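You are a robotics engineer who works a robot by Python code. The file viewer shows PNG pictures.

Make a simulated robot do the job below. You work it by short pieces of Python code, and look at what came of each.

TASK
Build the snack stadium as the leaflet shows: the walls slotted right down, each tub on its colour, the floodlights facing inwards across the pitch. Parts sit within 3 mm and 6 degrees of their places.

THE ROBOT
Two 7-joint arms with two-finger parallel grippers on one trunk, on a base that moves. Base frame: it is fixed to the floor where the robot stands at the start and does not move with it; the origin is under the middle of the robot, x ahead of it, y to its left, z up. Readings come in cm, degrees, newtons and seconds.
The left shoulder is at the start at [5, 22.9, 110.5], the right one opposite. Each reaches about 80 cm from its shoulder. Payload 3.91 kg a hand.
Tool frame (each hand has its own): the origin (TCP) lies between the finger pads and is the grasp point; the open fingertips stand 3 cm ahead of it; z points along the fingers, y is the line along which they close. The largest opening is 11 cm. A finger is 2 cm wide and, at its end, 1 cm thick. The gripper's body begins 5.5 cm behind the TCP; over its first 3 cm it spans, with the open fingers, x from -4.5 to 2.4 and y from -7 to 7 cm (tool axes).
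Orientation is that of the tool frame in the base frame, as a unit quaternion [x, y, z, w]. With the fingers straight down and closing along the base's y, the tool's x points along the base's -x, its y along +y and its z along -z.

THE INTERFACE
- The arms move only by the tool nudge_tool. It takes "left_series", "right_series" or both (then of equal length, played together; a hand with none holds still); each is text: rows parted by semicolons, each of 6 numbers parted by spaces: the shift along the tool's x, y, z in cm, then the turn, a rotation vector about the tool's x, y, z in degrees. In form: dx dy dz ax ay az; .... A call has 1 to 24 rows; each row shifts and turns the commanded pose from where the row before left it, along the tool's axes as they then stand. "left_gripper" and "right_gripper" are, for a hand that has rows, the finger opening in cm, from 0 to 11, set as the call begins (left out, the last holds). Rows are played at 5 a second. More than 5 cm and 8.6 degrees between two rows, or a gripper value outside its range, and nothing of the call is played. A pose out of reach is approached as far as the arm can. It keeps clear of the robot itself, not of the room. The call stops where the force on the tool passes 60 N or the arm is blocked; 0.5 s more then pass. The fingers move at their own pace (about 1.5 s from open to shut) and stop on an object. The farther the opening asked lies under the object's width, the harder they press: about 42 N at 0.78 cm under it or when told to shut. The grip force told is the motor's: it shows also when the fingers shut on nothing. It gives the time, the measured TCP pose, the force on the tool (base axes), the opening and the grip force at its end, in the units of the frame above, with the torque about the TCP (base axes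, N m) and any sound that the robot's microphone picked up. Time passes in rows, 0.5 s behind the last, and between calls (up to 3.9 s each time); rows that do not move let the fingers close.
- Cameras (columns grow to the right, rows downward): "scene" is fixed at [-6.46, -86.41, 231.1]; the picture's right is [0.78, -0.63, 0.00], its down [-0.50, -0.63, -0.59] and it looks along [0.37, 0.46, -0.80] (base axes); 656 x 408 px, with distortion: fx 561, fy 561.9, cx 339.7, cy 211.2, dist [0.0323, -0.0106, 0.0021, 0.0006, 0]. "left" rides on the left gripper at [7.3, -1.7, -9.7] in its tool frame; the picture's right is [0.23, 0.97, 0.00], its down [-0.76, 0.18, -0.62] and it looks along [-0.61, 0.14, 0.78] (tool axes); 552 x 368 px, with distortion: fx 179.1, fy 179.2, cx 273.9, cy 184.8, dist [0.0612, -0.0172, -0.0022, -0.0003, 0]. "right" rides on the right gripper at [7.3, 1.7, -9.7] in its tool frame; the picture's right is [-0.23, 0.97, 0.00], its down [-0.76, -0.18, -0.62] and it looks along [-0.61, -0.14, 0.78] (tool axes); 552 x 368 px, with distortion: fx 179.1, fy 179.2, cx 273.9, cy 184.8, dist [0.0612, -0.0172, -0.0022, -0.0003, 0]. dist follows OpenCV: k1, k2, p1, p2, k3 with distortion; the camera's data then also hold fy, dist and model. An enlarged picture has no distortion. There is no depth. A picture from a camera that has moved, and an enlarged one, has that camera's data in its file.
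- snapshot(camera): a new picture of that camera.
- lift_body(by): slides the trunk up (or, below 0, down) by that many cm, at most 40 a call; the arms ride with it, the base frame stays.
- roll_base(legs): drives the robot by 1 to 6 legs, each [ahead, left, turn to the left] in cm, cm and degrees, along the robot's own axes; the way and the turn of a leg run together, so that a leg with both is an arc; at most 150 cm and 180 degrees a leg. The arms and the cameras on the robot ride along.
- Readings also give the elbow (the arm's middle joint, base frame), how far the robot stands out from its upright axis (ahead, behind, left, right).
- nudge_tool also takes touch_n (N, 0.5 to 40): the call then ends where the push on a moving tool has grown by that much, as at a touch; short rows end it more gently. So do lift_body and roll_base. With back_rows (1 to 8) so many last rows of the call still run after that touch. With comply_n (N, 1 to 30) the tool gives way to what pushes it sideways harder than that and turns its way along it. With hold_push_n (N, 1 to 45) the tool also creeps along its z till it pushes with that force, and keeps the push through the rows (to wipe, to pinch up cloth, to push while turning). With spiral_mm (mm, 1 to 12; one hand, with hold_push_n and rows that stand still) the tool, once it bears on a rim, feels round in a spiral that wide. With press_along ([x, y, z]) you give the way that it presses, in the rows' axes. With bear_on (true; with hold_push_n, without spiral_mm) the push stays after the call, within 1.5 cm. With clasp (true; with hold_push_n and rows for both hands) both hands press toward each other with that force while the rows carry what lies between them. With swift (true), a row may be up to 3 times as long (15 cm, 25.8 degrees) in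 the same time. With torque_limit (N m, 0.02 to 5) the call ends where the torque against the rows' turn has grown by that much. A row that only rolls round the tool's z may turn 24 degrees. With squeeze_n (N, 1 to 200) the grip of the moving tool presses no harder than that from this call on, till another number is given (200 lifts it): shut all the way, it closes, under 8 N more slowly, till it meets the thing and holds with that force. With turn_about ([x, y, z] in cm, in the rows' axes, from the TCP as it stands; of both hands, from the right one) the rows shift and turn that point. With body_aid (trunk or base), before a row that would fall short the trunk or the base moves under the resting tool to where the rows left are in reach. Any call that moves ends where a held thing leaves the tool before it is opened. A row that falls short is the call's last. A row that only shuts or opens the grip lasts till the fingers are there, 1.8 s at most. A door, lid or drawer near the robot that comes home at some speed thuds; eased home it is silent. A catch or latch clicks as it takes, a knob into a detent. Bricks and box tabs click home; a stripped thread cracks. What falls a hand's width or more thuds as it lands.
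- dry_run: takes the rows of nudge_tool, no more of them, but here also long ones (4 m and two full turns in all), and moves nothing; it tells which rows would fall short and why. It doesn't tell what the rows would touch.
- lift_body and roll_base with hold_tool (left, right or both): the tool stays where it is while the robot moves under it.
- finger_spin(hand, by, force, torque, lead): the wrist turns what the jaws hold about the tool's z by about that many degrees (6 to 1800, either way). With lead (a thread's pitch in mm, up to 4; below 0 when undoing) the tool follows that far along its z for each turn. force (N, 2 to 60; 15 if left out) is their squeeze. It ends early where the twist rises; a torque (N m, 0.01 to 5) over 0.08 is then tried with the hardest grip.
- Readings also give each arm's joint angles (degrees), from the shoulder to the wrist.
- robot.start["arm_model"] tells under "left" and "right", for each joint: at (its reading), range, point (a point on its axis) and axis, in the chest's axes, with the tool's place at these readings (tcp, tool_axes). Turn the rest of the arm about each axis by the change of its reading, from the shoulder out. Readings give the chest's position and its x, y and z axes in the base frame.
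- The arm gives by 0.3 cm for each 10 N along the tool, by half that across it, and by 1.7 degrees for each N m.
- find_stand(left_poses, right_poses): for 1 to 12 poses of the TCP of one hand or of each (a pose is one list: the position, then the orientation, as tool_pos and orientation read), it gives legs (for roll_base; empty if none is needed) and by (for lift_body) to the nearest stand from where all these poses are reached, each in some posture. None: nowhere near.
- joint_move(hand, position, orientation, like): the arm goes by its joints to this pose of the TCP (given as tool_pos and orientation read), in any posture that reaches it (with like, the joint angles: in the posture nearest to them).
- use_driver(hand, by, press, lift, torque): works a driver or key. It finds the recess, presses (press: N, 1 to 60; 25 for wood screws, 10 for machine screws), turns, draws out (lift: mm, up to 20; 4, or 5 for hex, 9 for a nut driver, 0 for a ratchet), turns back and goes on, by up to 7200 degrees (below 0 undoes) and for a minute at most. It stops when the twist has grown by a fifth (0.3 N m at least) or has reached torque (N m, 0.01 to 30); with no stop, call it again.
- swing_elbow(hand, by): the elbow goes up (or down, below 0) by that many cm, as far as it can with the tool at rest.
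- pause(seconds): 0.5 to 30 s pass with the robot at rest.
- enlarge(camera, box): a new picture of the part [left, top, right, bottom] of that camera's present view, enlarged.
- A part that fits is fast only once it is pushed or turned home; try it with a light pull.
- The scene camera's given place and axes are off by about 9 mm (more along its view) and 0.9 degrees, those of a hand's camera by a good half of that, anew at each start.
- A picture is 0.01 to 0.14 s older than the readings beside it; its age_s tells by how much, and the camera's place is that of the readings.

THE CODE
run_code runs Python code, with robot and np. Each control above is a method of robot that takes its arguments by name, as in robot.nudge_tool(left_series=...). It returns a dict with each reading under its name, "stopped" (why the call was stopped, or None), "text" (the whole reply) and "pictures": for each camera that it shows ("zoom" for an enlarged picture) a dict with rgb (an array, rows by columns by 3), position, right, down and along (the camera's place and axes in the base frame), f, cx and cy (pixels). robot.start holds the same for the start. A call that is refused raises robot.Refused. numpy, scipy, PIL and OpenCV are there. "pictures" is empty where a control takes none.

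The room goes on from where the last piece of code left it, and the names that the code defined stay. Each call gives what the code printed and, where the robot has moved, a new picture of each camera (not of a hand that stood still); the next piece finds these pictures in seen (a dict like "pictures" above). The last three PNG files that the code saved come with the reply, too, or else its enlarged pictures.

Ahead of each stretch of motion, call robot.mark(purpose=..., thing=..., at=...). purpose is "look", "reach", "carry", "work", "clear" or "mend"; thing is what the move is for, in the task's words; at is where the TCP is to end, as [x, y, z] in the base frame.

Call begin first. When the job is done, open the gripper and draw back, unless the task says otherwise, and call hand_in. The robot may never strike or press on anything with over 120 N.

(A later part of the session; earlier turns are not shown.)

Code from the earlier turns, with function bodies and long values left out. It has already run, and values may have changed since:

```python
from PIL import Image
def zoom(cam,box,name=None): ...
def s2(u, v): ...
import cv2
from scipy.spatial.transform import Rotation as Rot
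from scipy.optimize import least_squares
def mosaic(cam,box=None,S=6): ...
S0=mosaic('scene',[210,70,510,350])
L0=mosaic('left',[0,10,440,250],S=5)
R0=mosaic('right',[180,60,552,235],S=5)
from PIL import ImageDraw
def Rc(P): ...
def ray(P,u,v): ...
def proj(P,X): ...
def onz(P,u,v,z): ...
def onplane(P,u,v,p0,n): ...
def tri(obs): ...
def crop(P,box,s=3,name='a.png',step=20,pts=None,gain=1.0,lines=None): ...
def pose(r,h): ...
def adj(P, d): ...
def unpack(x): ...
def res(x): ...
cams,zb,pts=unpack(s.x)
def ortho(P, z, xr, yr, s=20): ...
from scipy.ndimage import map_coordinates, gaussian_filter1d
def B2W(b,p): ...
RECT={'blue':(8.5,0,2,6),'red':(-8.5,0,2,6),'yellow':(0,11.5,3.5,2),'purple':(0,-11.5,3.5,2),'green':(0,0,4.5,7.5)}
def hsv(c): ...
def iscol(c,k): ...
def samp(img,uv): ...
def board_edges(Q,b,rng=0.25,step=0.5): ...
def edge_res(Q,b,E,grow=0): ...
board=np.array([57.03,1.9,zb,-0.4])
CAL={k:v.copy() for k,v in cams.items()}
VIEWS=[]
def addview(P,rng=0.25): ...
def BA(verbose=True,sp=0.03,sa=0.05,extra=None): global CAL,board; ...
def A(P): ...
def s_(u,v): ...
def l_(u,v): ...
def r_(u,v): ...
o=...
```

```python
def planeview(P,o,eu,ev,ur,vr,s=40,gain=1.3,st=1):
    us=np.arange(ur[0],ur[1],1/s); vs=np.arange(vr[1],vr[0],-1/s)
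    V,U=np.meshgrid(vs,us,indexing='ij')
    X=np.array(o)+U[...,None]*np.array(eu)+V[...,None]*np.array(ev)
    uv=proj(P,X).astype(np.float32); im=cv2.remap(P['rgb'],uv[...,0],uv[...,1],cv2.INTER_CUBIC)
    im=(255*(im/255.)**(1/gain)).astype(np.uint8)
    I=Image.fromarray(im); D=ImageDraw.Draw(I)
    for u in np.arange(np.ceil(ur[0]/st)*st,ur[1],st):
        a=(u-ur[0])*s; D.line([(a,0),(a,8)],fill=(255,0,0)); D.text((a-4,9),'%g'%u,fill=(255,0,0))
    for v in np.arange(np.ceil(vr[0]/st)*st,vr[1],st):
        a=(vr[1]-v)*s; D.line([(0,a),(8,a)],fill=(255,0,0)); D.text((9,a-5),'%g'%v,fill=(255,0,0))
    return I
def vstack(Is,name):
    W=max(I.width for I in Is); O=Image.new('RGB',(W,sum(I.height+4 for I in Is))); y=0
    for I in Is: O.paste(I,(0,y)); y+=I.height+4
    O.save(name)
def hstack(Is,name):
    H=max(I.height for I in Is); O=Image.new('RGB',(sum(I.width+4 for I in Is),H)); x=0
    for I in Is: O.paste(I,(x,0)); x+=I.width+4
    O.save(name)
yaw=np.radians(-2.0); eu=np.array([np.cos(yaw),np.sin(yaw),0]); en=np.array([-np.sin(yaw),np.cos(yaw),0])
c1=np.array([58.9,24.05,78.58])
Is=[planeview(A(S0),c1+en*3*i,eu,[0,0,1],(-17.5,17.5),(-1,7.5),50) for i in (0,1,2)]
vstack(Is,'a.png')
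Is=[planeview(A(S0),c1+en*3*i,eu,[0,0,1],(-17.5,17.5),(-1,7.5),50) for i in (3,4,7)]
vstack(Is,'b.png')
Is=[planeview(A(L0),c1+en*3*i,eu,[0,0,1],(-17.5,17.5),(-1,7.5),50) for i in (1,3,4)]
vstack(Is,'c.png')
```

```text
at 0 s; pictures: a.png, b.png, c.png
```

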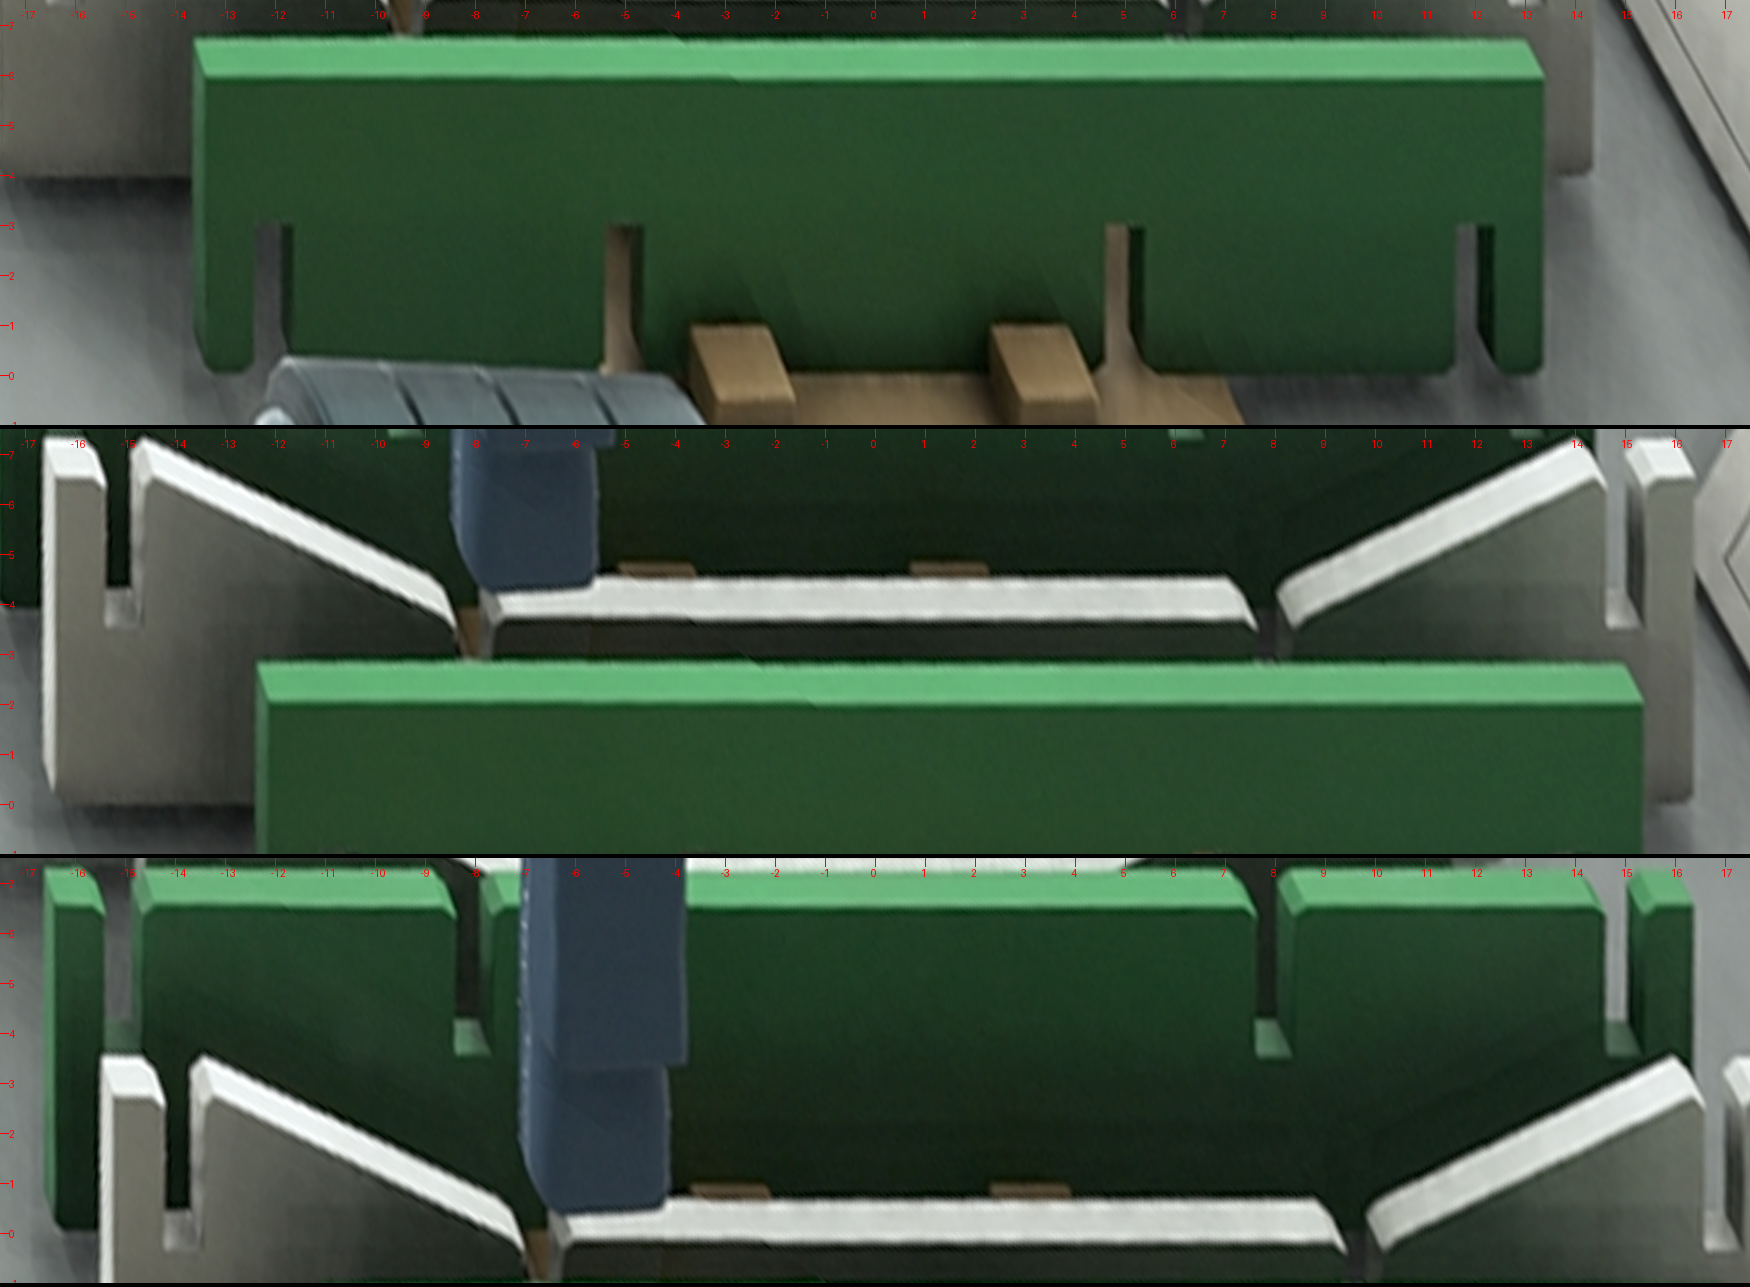

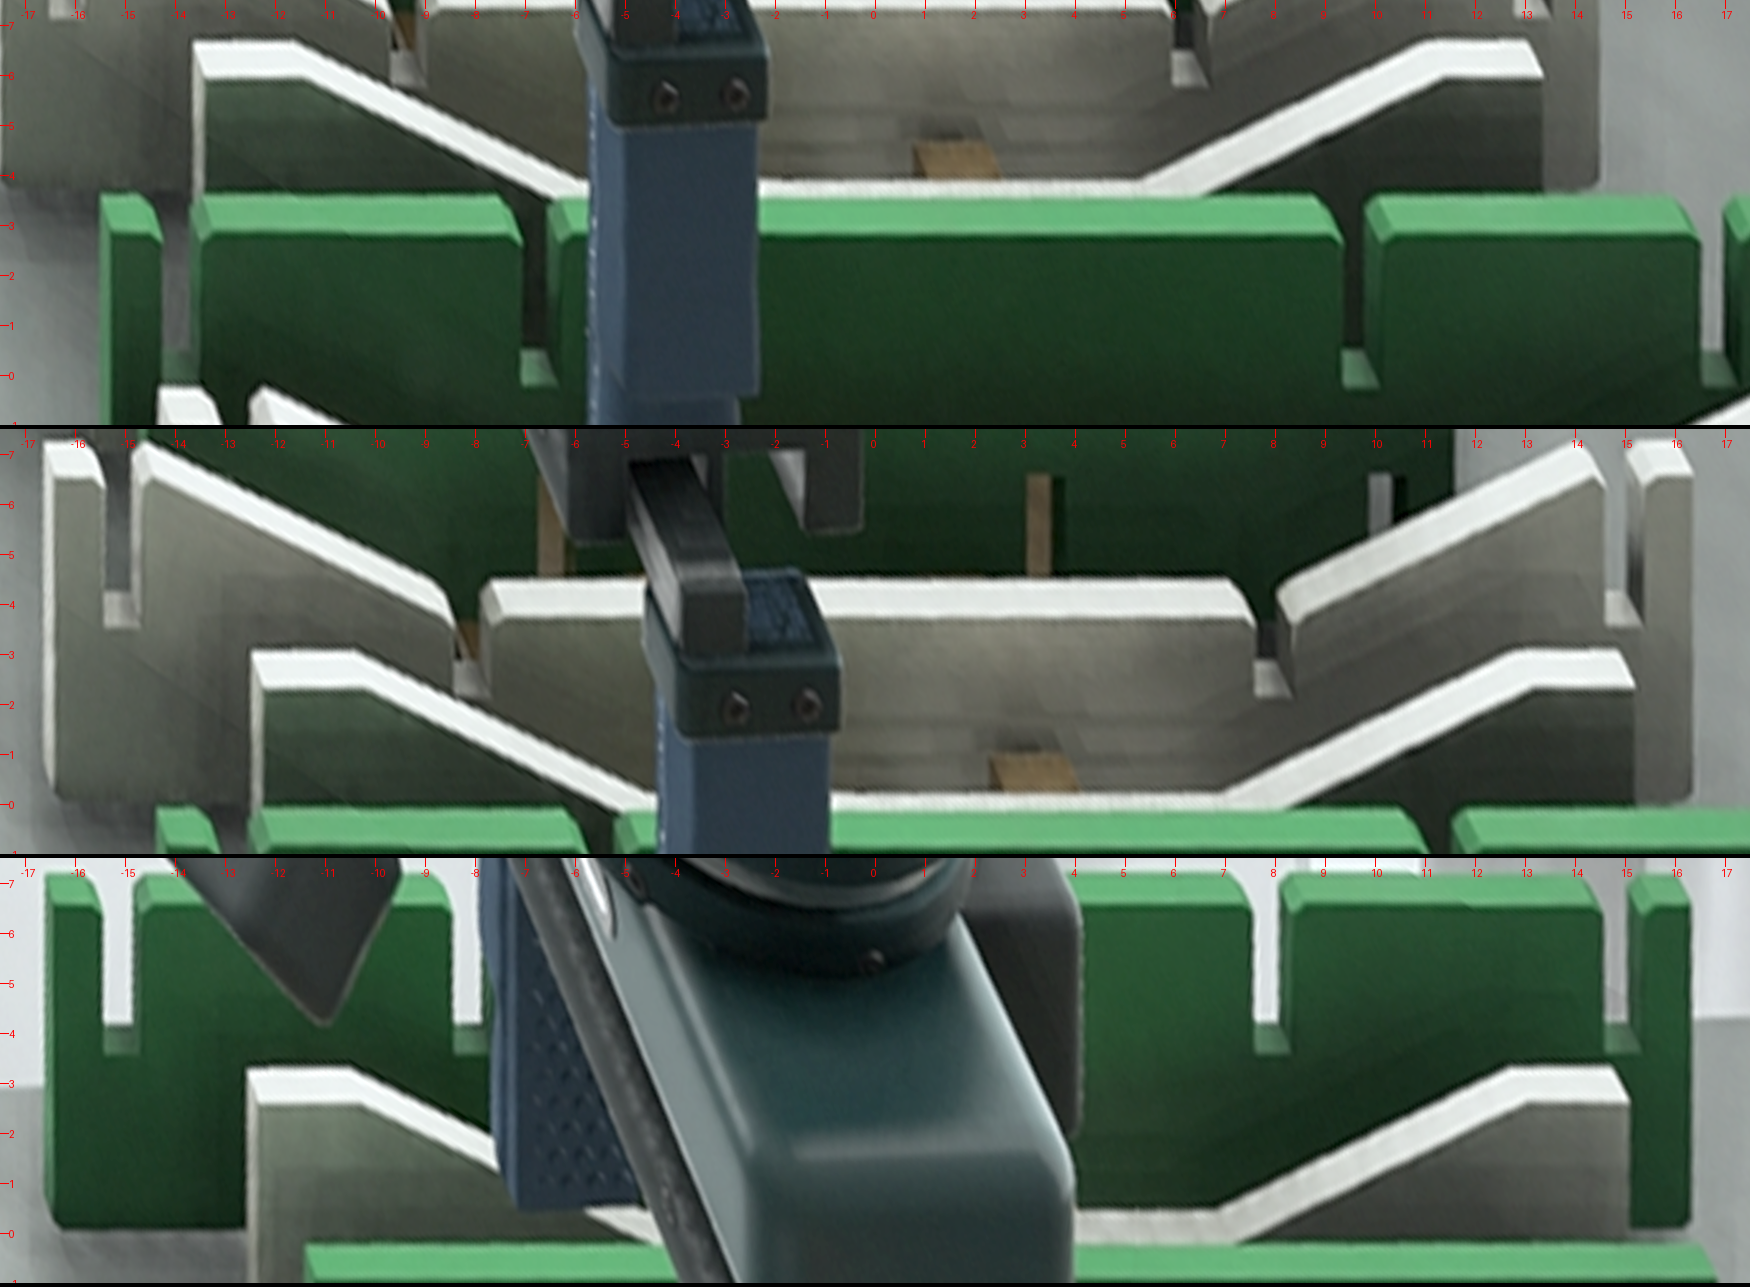

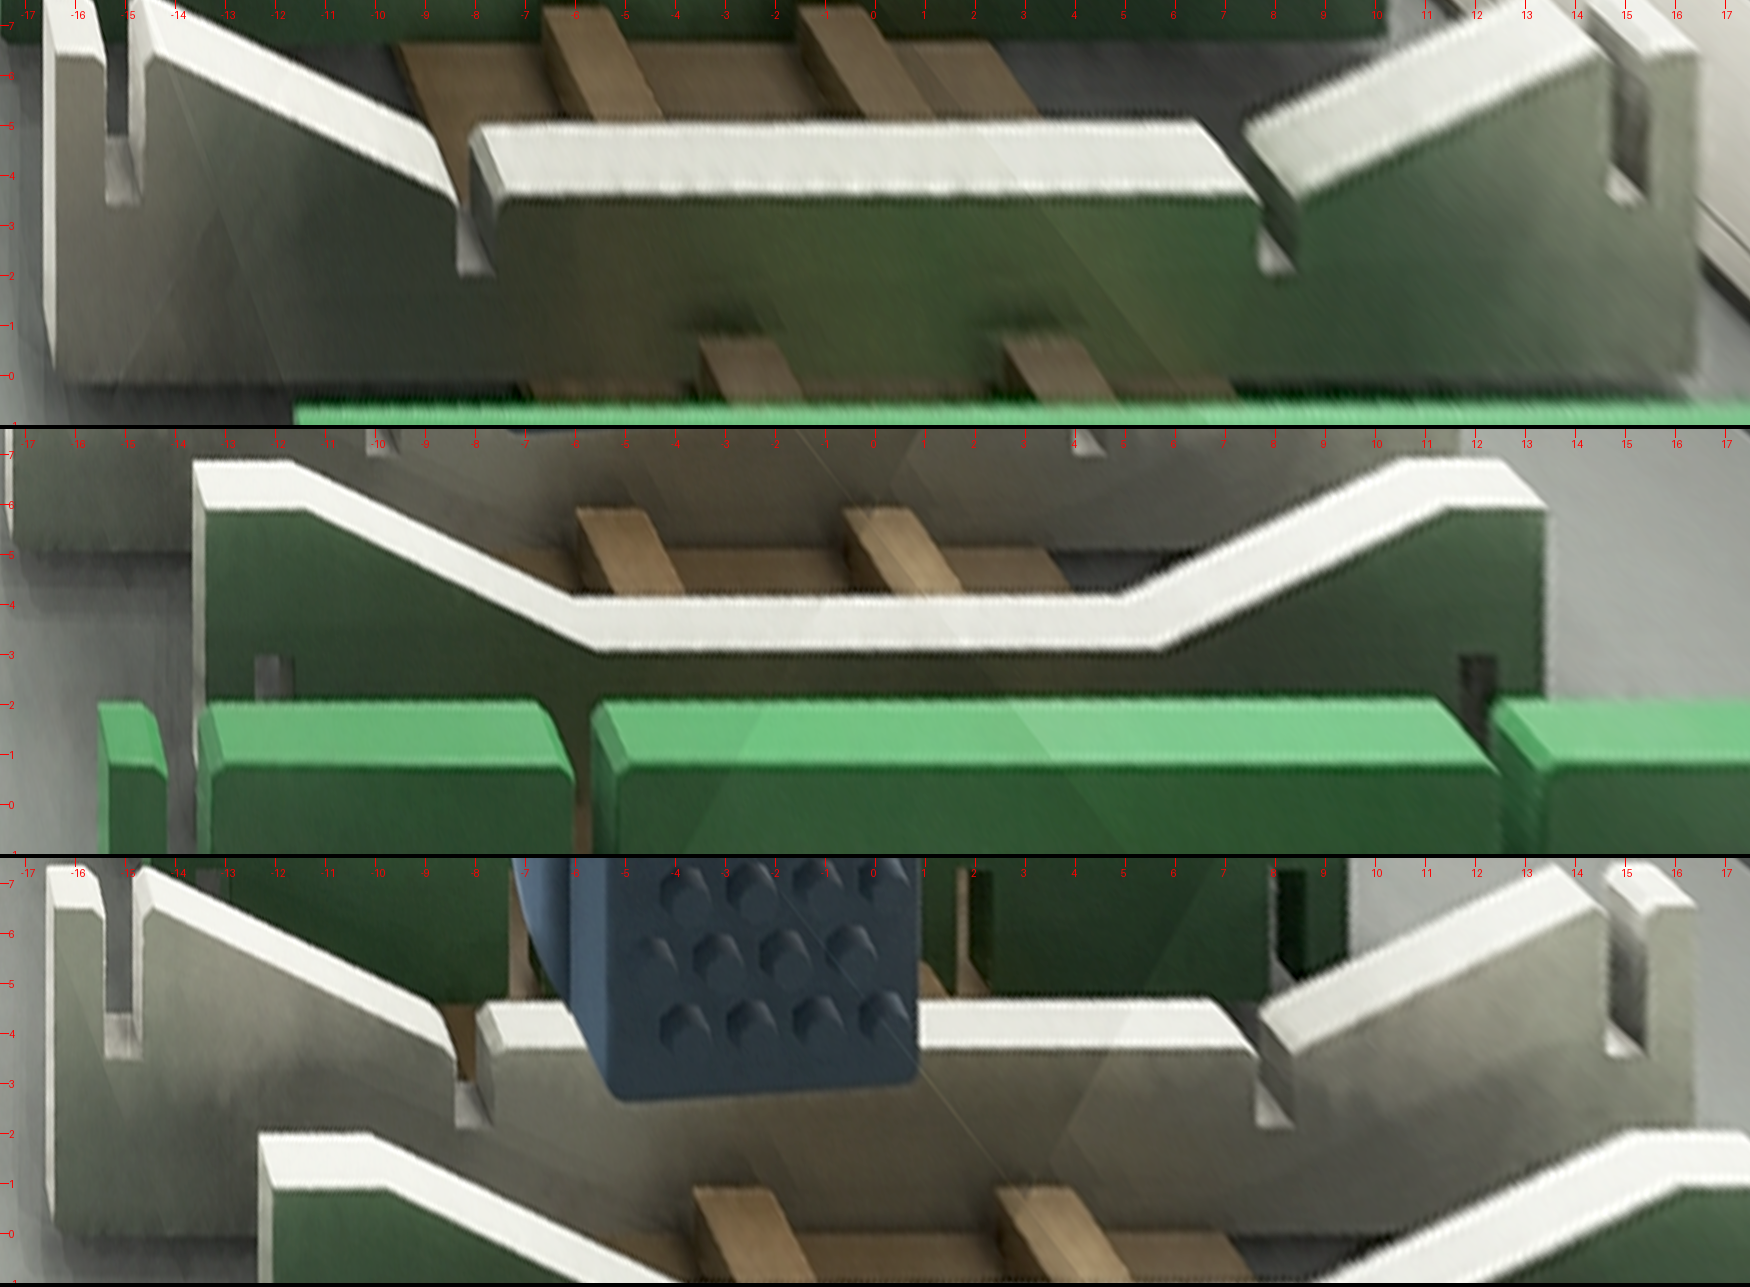

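```python
st=robot.start
pL,RL=pose(st,'left'); pR,RR=pose(st,'right')
I1=planeview(A(L0),pL+RL[:,0]*1.0,RL[:,1],-RL[:,2],(-9,9),(-3.5,7),60)
I2=planeview(A(L0),pL+RL[:,1]*5.5,RL[:,0],-RL[:,2],(-3,3),(-3.5,7),60)
I3=planeview(A(L0),pL-RL[:,1]*5.5,RL[:,0],-RL[:,2],(-3,3),(-3.5,7),60)
hstack([I1,I2,I3],'a.png')
I1=planeview(A(S0),pL,RL[:,1],-RL[:,2],(-12,12),(-4,20),40)
I2=planeview(A(S0),pL-RL[:,1]*7,-RL[:,0],-RL[:,2],(-12,12),(-4,20),40)
hstack([I1,I2],'b.png')
z=zoom('scene',[60,180,330,408],'c.png')
```

```text
at 0 s; pictures: a.png, b.png, c.png
```

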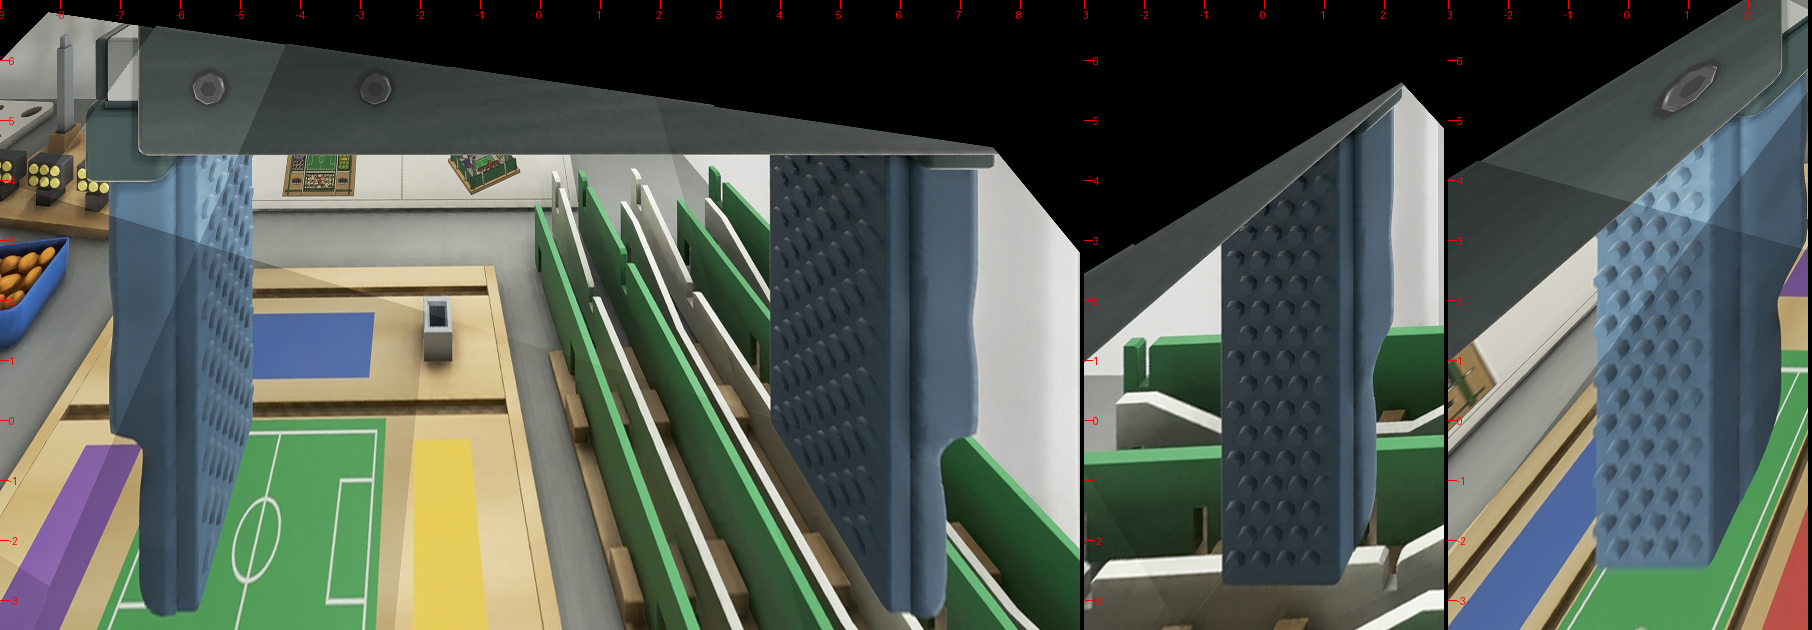

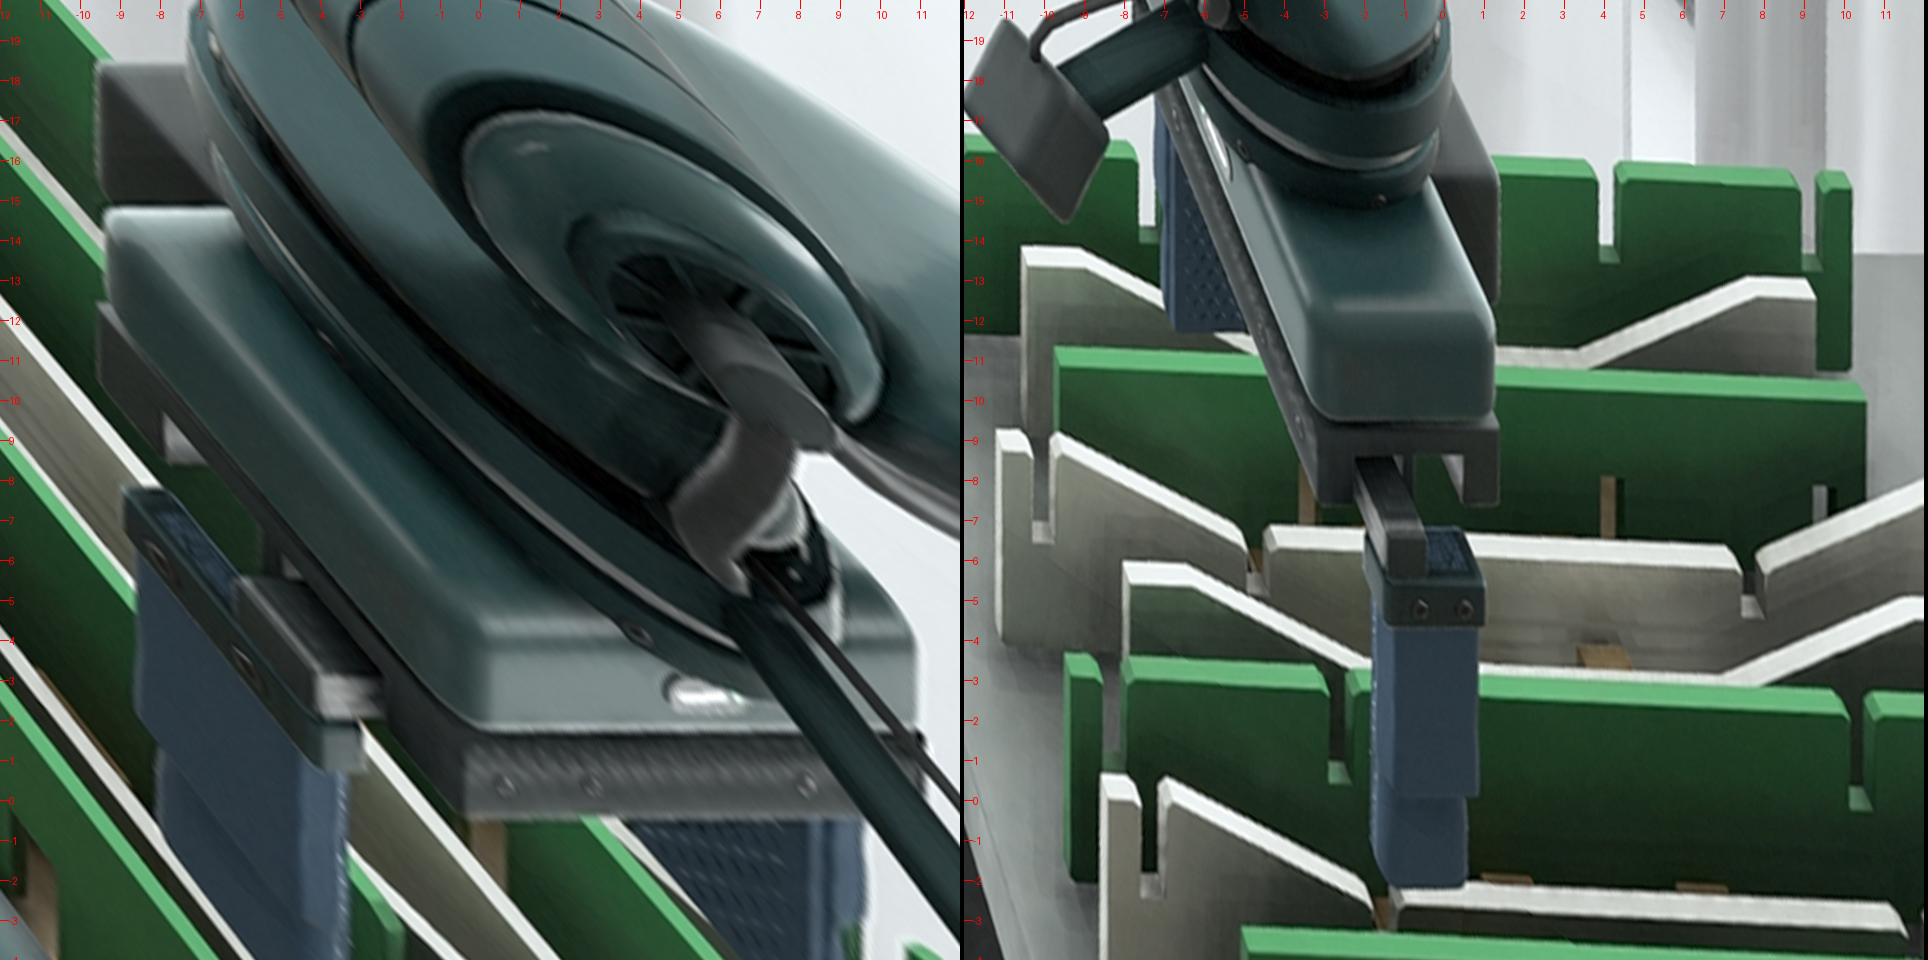

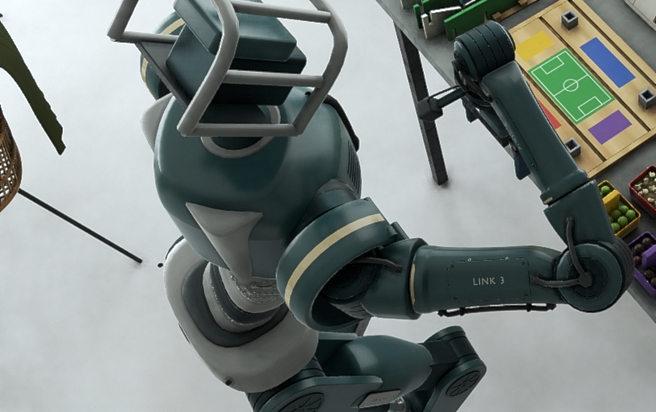

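```python
print([onplane(z,u,v,[0,-10,0],[0,1,0]) for u,v in [(455,330),(480,375),(290,370),(200,330)]])
print([onplane(z,u,v,[0,0,0],[0,1,0]) for u,v in [(360,140),(330,100)]])
crop(S0,[780,1060,1440,1660],2.4,'a.png',step=40,gain=1.3)
crop(S0,[1160,730,1720,1320],2.6,'b.png',step=40,gain=1.4)
I1=crop(L0,[40,40,680,840],1.5,None,step=40,gain=1.3); I2=crop(R0,[90,390,540,850],2,None,step=40,gain=1.3); hstack([I1,I2],'c.png')
```

```text
[array([ 20.641, -10.   ,  35.877]), array([ 23.425, -10.   ,   4.719]), array([ -8.526, -10.   ,  64.938]), array([-15.248, -10.   ,  93.146])]
[array([17.771,  0.   , 97.702]), array([ 15.556,   0.   , 110.727])]
at 0 s; pictures: a.png, b.png, c.png
```

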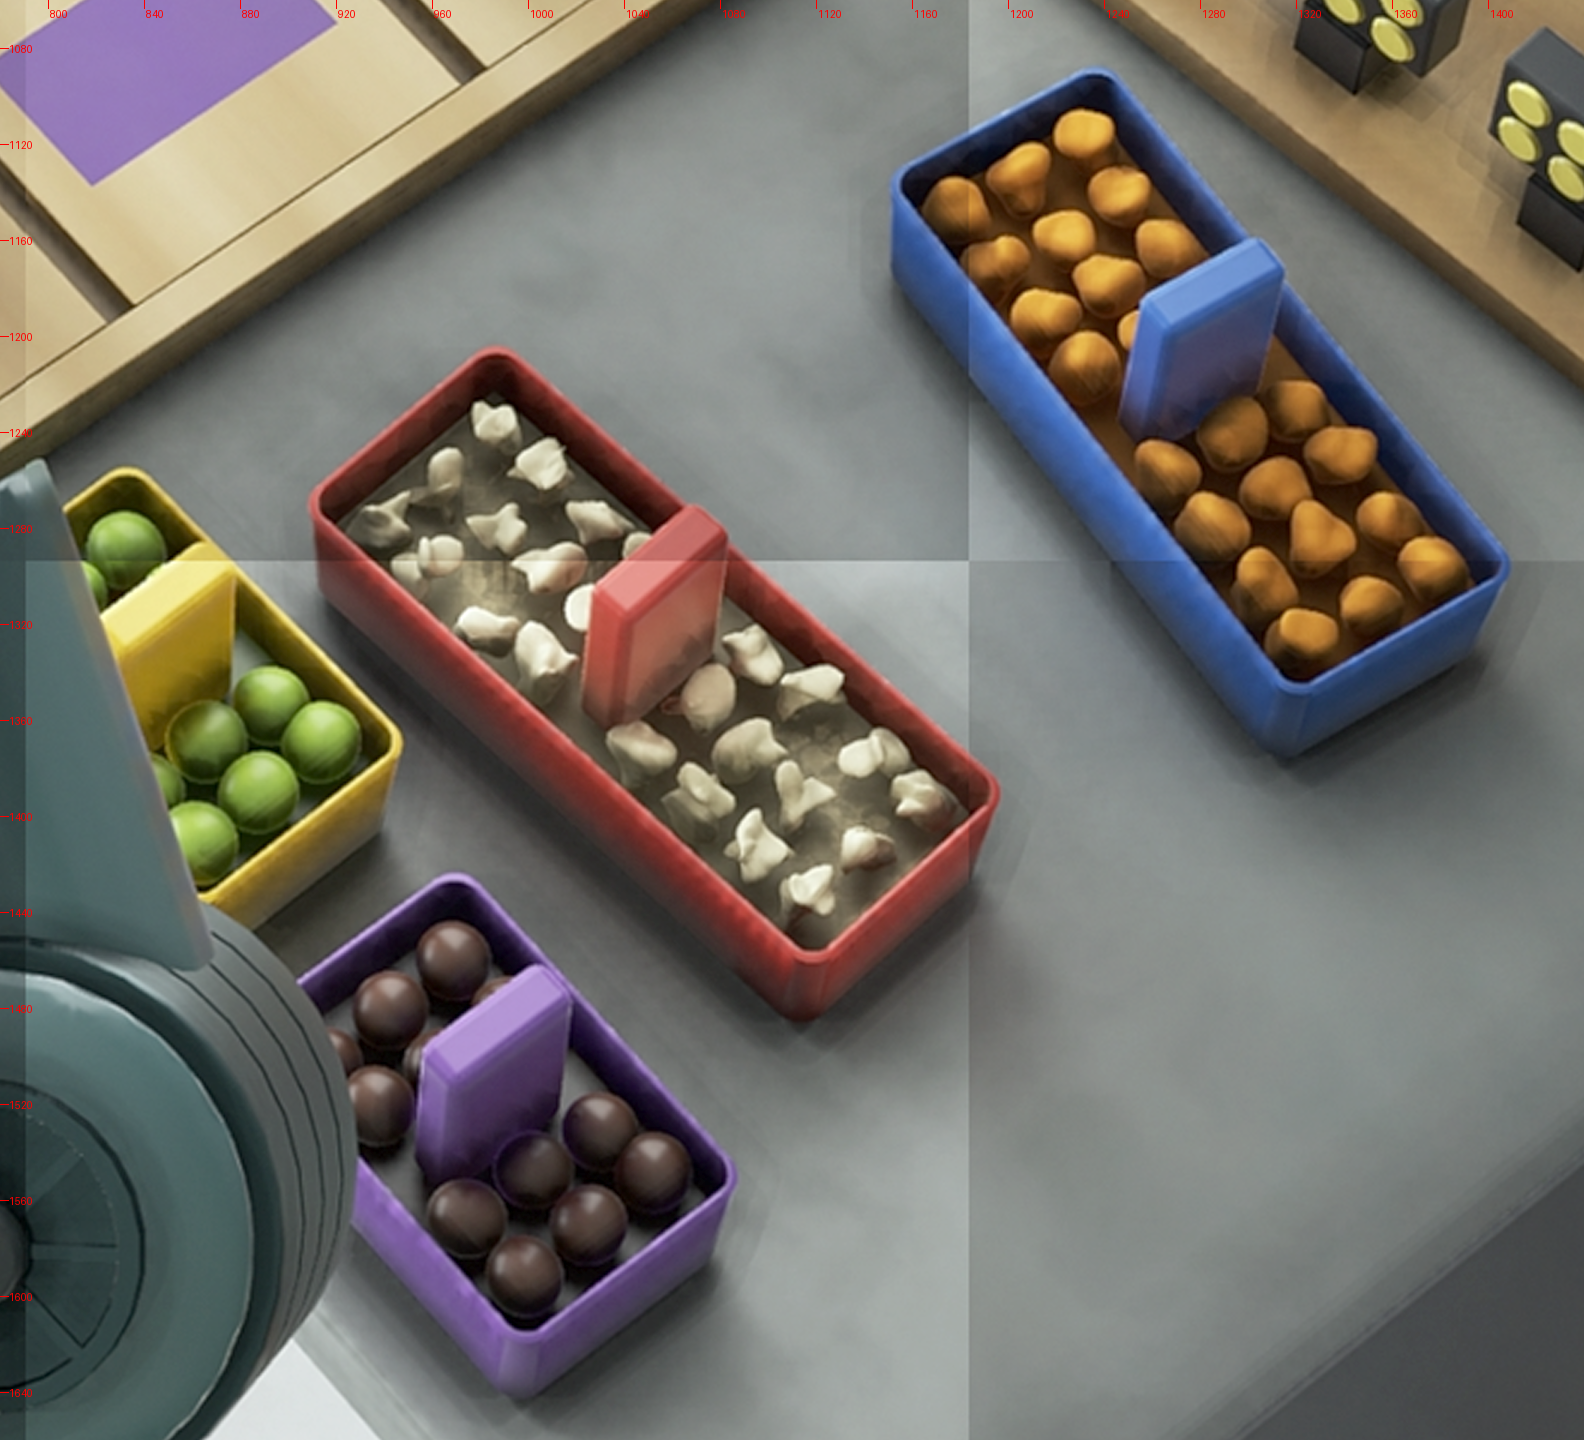

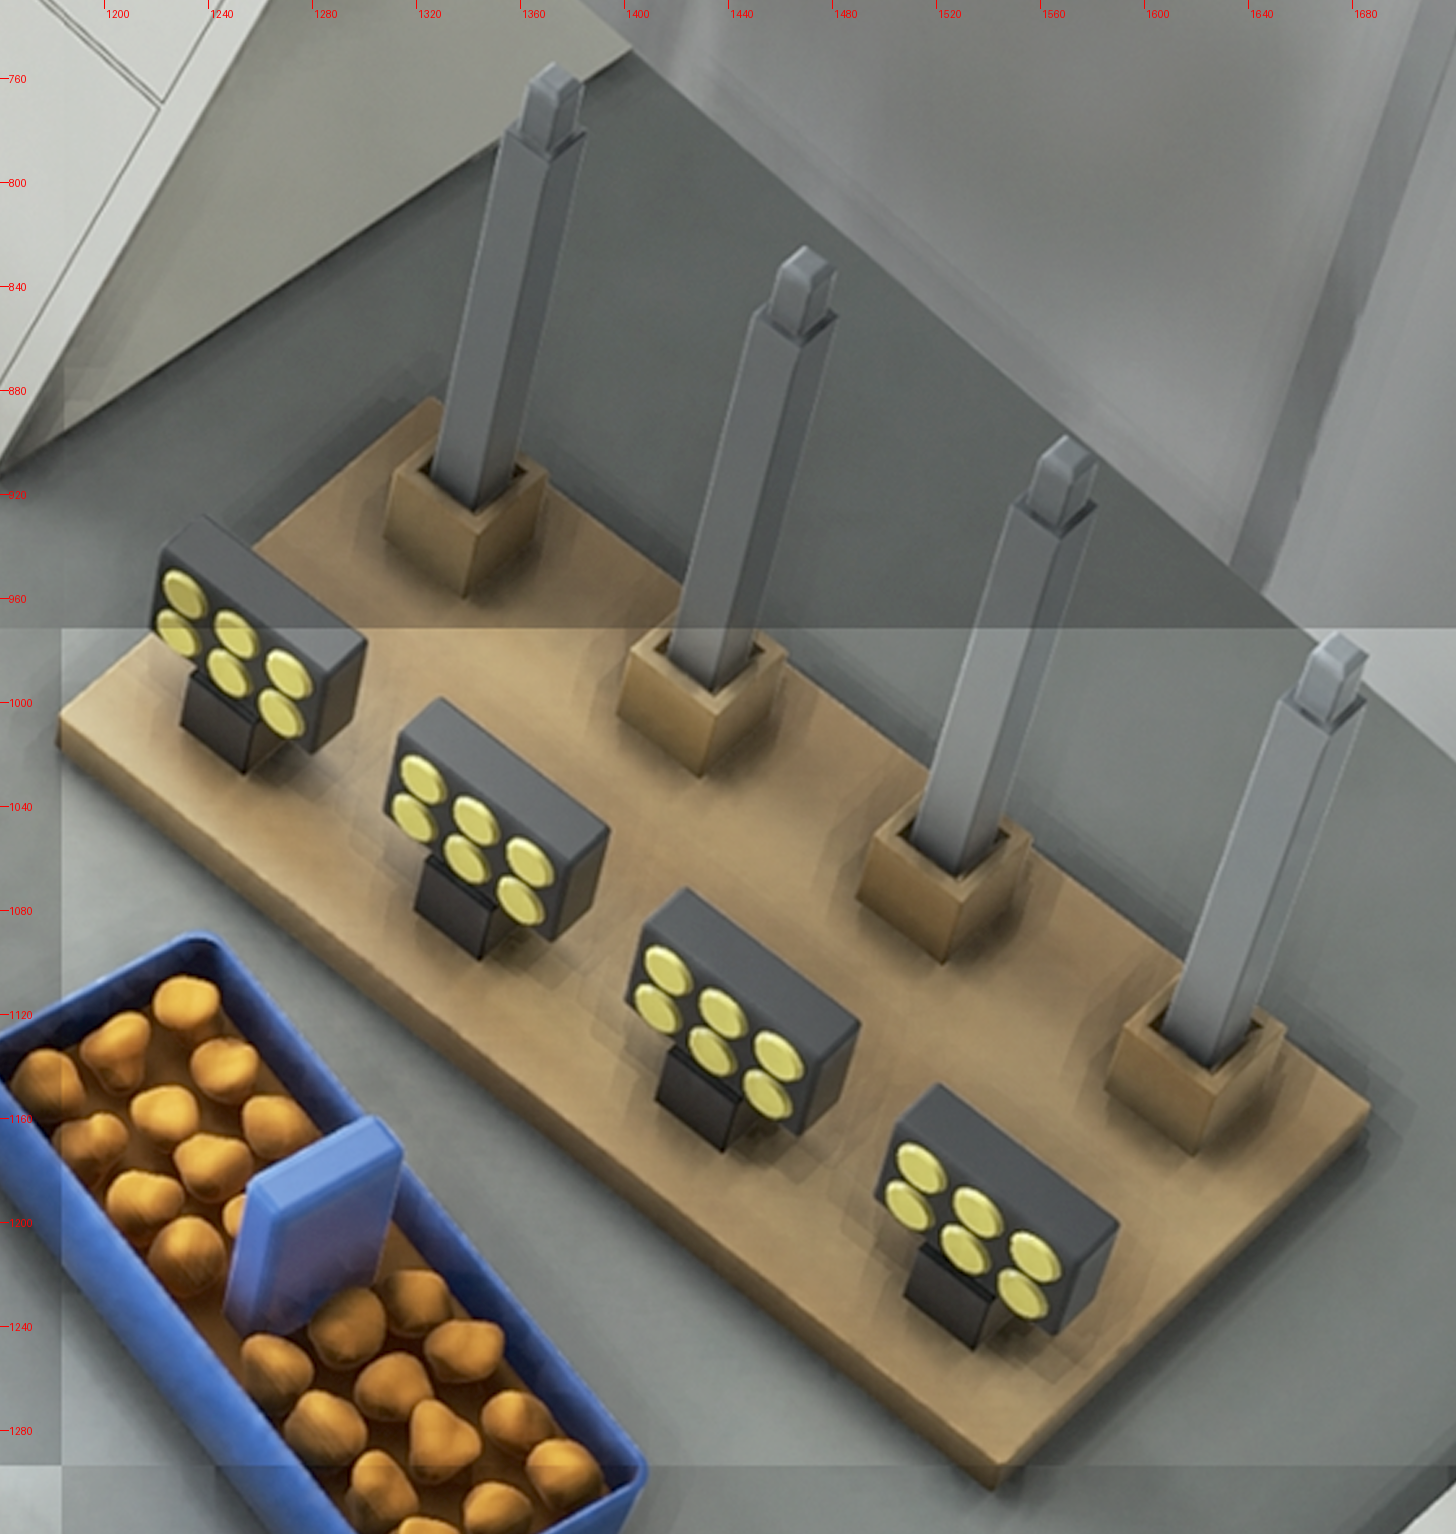

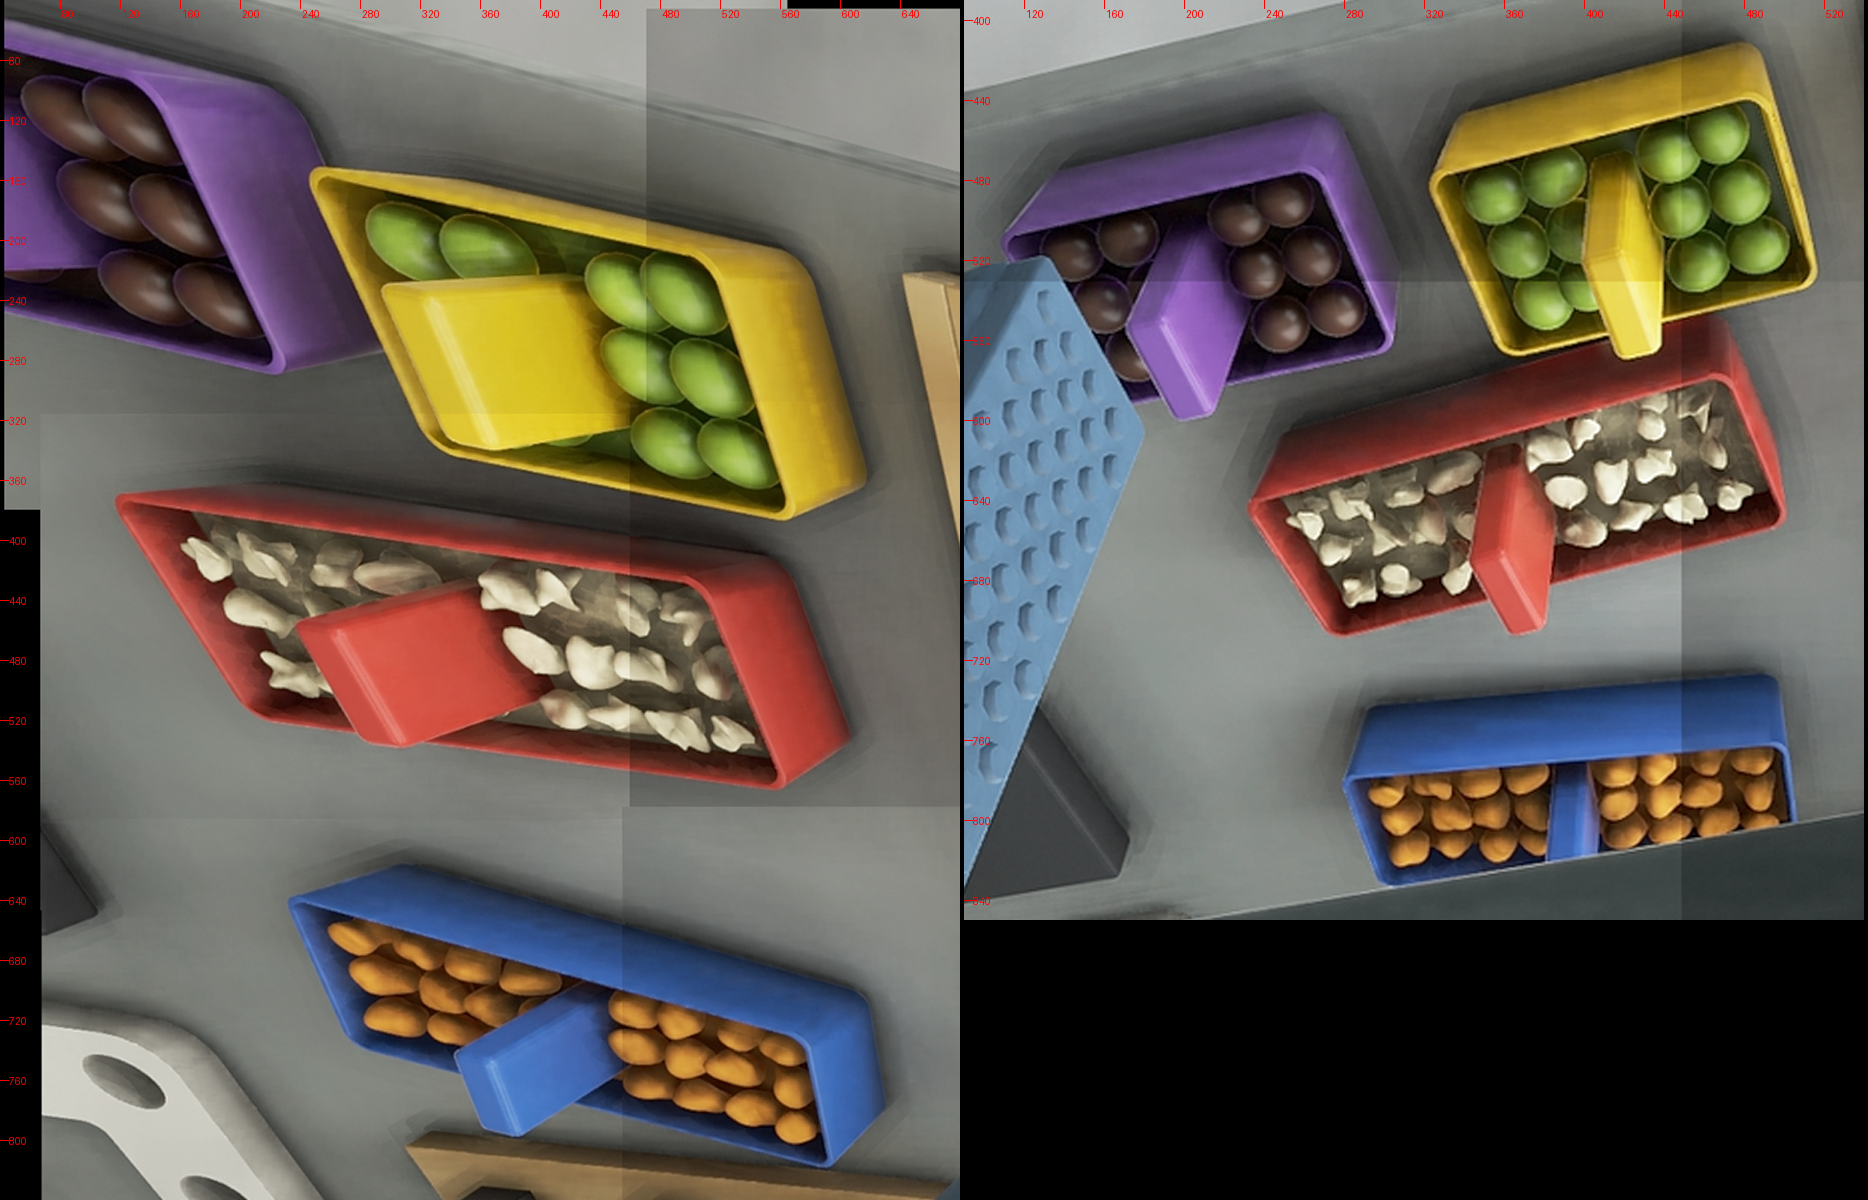

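```python
def sa(u,v): return (A(S0),780+u/2.4,1060+v/2.4)
def sb(u,v): return (A(S0),1160+u/2.6,730+v/2.6)
def la(u,v): return (A(L0),40+u/1.5,40+v/1.5)
def ra(u,v): return (A(R0),90+(u-964)/2,390+v/2)
o={'red tab top':[sa(657,552),la(350,680),ra(1510,585)],
'blue tab top':[sa(1210,280),la(490,1095)],
'purple tab top':[sa(495,1017),ra(1173,367)],
'yellow tab top':[sa(165,596),la(448,362),ra(1623,307)],
'red rim farL':[sa(495,348),la(781,788),ra(1784,522)],
'red rim nearR':[sa(808,960),la(117,497),ra(1250,507)],
'red rim farR':[sa(998,792),la(258,718),ra(1335,634)],
'blue rim farL':[sa(1098,69),la(829,1165)],
'blue rim nearR':[sa(1294,690),la(289,902),ra(1343,778)],
'yel rim farL':[sa(128,468),la(790,518),ra(1814,283)],
'yel rim farR':[sa(402,745),ra(1505,354)],
'pur rim farL':[sa(456,873),la(280,372),ra(1391,349)],
'mast4 top':[sb(1340,655),(A(L0),196,1133)],
'tray nearR':[sb(998,1462),(A(L0),312,805)],
'socket nearR top':[(A(S0),720,1137),(A(L0),794,427),(A(R0),685,491)],
'socket farR top':[(A(S0),971,971),(A(R0),706,721)],
'socket farL top':[(A(S0),714,712),(A(L0),1281,856)],
}
for k,v in o.items(): print(k,*tri(v))
for u,v in [(60,716),(430,398),(1370,1105),(998,1462)]: print('tray',onz(*sb(u,v),79.1))
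for u,v in [(1158,910),(706,481),(1403,750)]: print('leaflet',onz(A(S0),u,v,78.1))
print('leaf top',onplane(A(S0),1418,468,[0,-13,0],[0,1,0]))
for u,v in [(553,84),(806,268),(1067,458),(1340,655)]: print('mast top',onz(*sb(u,v),tri(o['mast4 top'])[0][2]))
```

```text
red tab top [ 54.761 -28.681  85.082] [0.21, 0.09, 0.17]
blue tab top [ 68.345 -30.916  85.117] [0.02, 0.02]
purple tab top [ 45.545 -34.575  85.05 ] [0.06, 0.06]
yellow tab top [ 46.346 -23.1    84.98 ] [0.09, 0.18, 0.09]
red rim farL [ 57.041 -21.301  81.631] [0.07, 0.08, 0.03]
red rim nearR [ 52.681 -36.294  81.602] [0.04, 0.04, 0.07]
red rim farR [ 58.362 -35.842  81.492] [0.06, 0.1, 0.05]
blue rim farL [ 71.969 -24.098  81.61 ] [0.03, 0.03]
blue rim nearR [ 64.698 -37.962  81.584] [0.03, 0.1, 0.1]
yel rim farL [ 49.017 -18.742  81.642] [0.07, 0.05, 0.02]
yel rim farR [ 49.313 -27.412  81.595] [0.01, 0.01]
pur rim farL [ 48.349 -30.363  81.651] [0.08, 0.04, 0.04]
mast4 top [ 86.214 -38.281  94.691] [0.01, 0.01]
tray nearR [ 77.108 -41.957  79.152] [0.04, 0.04]
socket nearR top [48.481 -9.805 82.073] [0.08, 0.03, 0.07]
socket farR top [65.609 -9.832 81.9  ] [0.08, 0.08]
socket farL top [65.747 13.202 81.879] [0.03, 0.03]
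tray [ 74.595 -17.256  79.1  ]
tray [ 86.413 -16.052  79.1  ]
tray [ 88.978 -40.835  79.1  ]
tray [ 77.096 -41.956  79.1  ]
leaflet [ 78.379 -11.132  78.1  ]
leaflet [78.448 30.74  78.1  ]
leaflet [ 97.201 -11.415  78.1  ]
leaf top [ 91.033 -13.    107.138]
mast top [ 84.241 -19.11   94.691]
mast top [ 84.894 -25.488  94.691]
mast top [ 85.543 -31.858  94.691]
mast top [ 86.228 -38.273  94.691]
at 0 s; pictures: none, as the robot has not moved
```

```python
R_DOWN=np.diag([-1.,1.,-1.])
def Rz(a): return Rot.from_euler('z',a,degrees=True).as_matrix()
def Rd(yaw,pitch=0): # fingers down, turned by yaw about base z; pitch>0 tips the fingers forward
    return Rz(yaw)@Rot.from_euler('y',-pitch,degrees=True).as_matrix()@R_DOWN
def rows_from(p,R,poses):
    out=[]
    for q,Q in poses:
        q=np.asarray(q,float)
        d=R.T@(q-p); w=np.degrees(Rot.from_matrix(R.T@Q).as_rotvec())
        out.append(np.r_[d,w]); p,R=q,Q
    return np.array(out)
def fmt(rows): return '; '.join(' '.join('%.4f'%v for v in r) for r in rows)
def dry(h,r,poses,shift=(0,0,0)):
    p,R=pose(r,h); rows=rows_from(p,R,[(np.array(q)-shift,Q) for q,Q in poses])
    return robot.dry_run(**{h+'_series':fmt(rows)})
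sh=np.array([16,0,0.])
d=dry('left',st,[((59,27.3,95),Rd(-2)),((59,27.3,83.4),Rd(-2)),((59,27.3,95),Rd(-2)),((62,1.7,92),Rd(90)),((62,1.7,83.8),Rd(90)),((62,1.7,93),Rd(90)),((59.7,45.3,95),Rd(-2)),((59.7,45.3,85.5),Rd(-2)),((59.7,45.3,95),Rd(-2)),((45,1.7,95),Rd(90)),((45,1.7,86),Rd(90)),((57,-13.3,95),Rd(0)),((57,-13.3,86),Rd(0))],sh)
print(d['text']); print(d.keys())
AM=st['arm_model']
def fk(h,q):
    m=AM[h]; T=np.eye(4); pts=[]
    for i in range(7):
        a=np.array(m['axis'][i]); a=a/np.linalg.norm(a); p=np.array(m['point'][i]); pts.append(T[:3,:3]@p+T[:3,3])
        R=Rot.from_rotvec(a*np.radians(q[i]-m['at'][i])).as_matrix(); M=np.eye(4); M[:3,:3]=R; M[:3,3]=p-R@p; T=T@M
    return T[:3,:3]@np.array(m['tcp'])+T[:3,3],T[:3,:3]@np.array(m['tool_axes']).T,pts
def ik(h,p,R,q0,chest,w=0.01):
    rg=np.array(AM[h]['range'])
    def f(q):
        a,B,_=fk(h,q); return np.r_[a+chest-p,np.degrees(Rot.from_matrix(R.T@B).as_rotvec())*.5,(q-q0)*w]
    s=least_squares(f,np.clip(q0,rg[:,0]+.1,rg[:,1]-.1),bounds=(rg[:,0],rg[:,1])); return s.x,np.linalg.norm(s.fun[:6])
ch=np.array([16,0,110.3]); q=np.array(AM['left']['at'])
for p,y in [((59,27.3,95),-2),((59,27.3,83.4),-2),((59.7,45.3,85.5),-2),((59,27.3,95),-2),((62,1.7,84),90),((45,1.7,86),90),((69,1.7,86),90),((57,-13.3,86),0),((57,16.7,86),0)]:
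    q,e=ik('left',np.array(p),Rd(y),q,ch); print(p,y,q.round(0),round(e,2),fk('left',q)[2][3]+ch)
```

```text
every row is in reach
dict_keys(['stopped', 'text', 'every row is in reach', 'pictures'])
(59, 27.3, 95) -2 [  97.   60.  -92.  110.  -85.   93. -132.] 0.01 [ 38.041  48.792 112.447]
(59, 27.3, 83.4) -2 [  85.   59.  -99.  108.  -96.   79. -132.] 0.01 [ 38.565  48.473 108.594]
(59.7, 45.3, 85.5) -2 [  87.   75.  -97.   93.  -91.   80. -164.] 0.01 [ 30.909  52.341 109.604]
(59, 27.3, 95) -2 [  98.   60.  -93.  110.  -85.   92. -133.] 0.01 [ 38.016  48.798 112.57 ]
(62, 1.7, 84) 90 [ 83.  16. -94.  88. -96.  84. -18.] 0.04 [ 51.121  29.523 106.524]
(45, 1.7, 86) 90 [ 83.  19. -95. 123. -99.  88.  15.] 0.02 [ 50.707  31.183 106.519]
(69, 1.7, 86) 90 [ 84.  10. -91.  68. -95.  86. -31.] 0.04 [ 51.732  26.261 107.193]
(57, -13.3, 86) 0 [ 85.  -9. -94.  73. -94.  86. -97.] 0.02 [ 51.176  16.121 107.323]
(57, 16.7, 86) 0 [  86.   45.  -95.  113.  -96.   84. -112.] 0.02 [ 44.101  43.605 108.546]
at 0 s; pictures: scene
```

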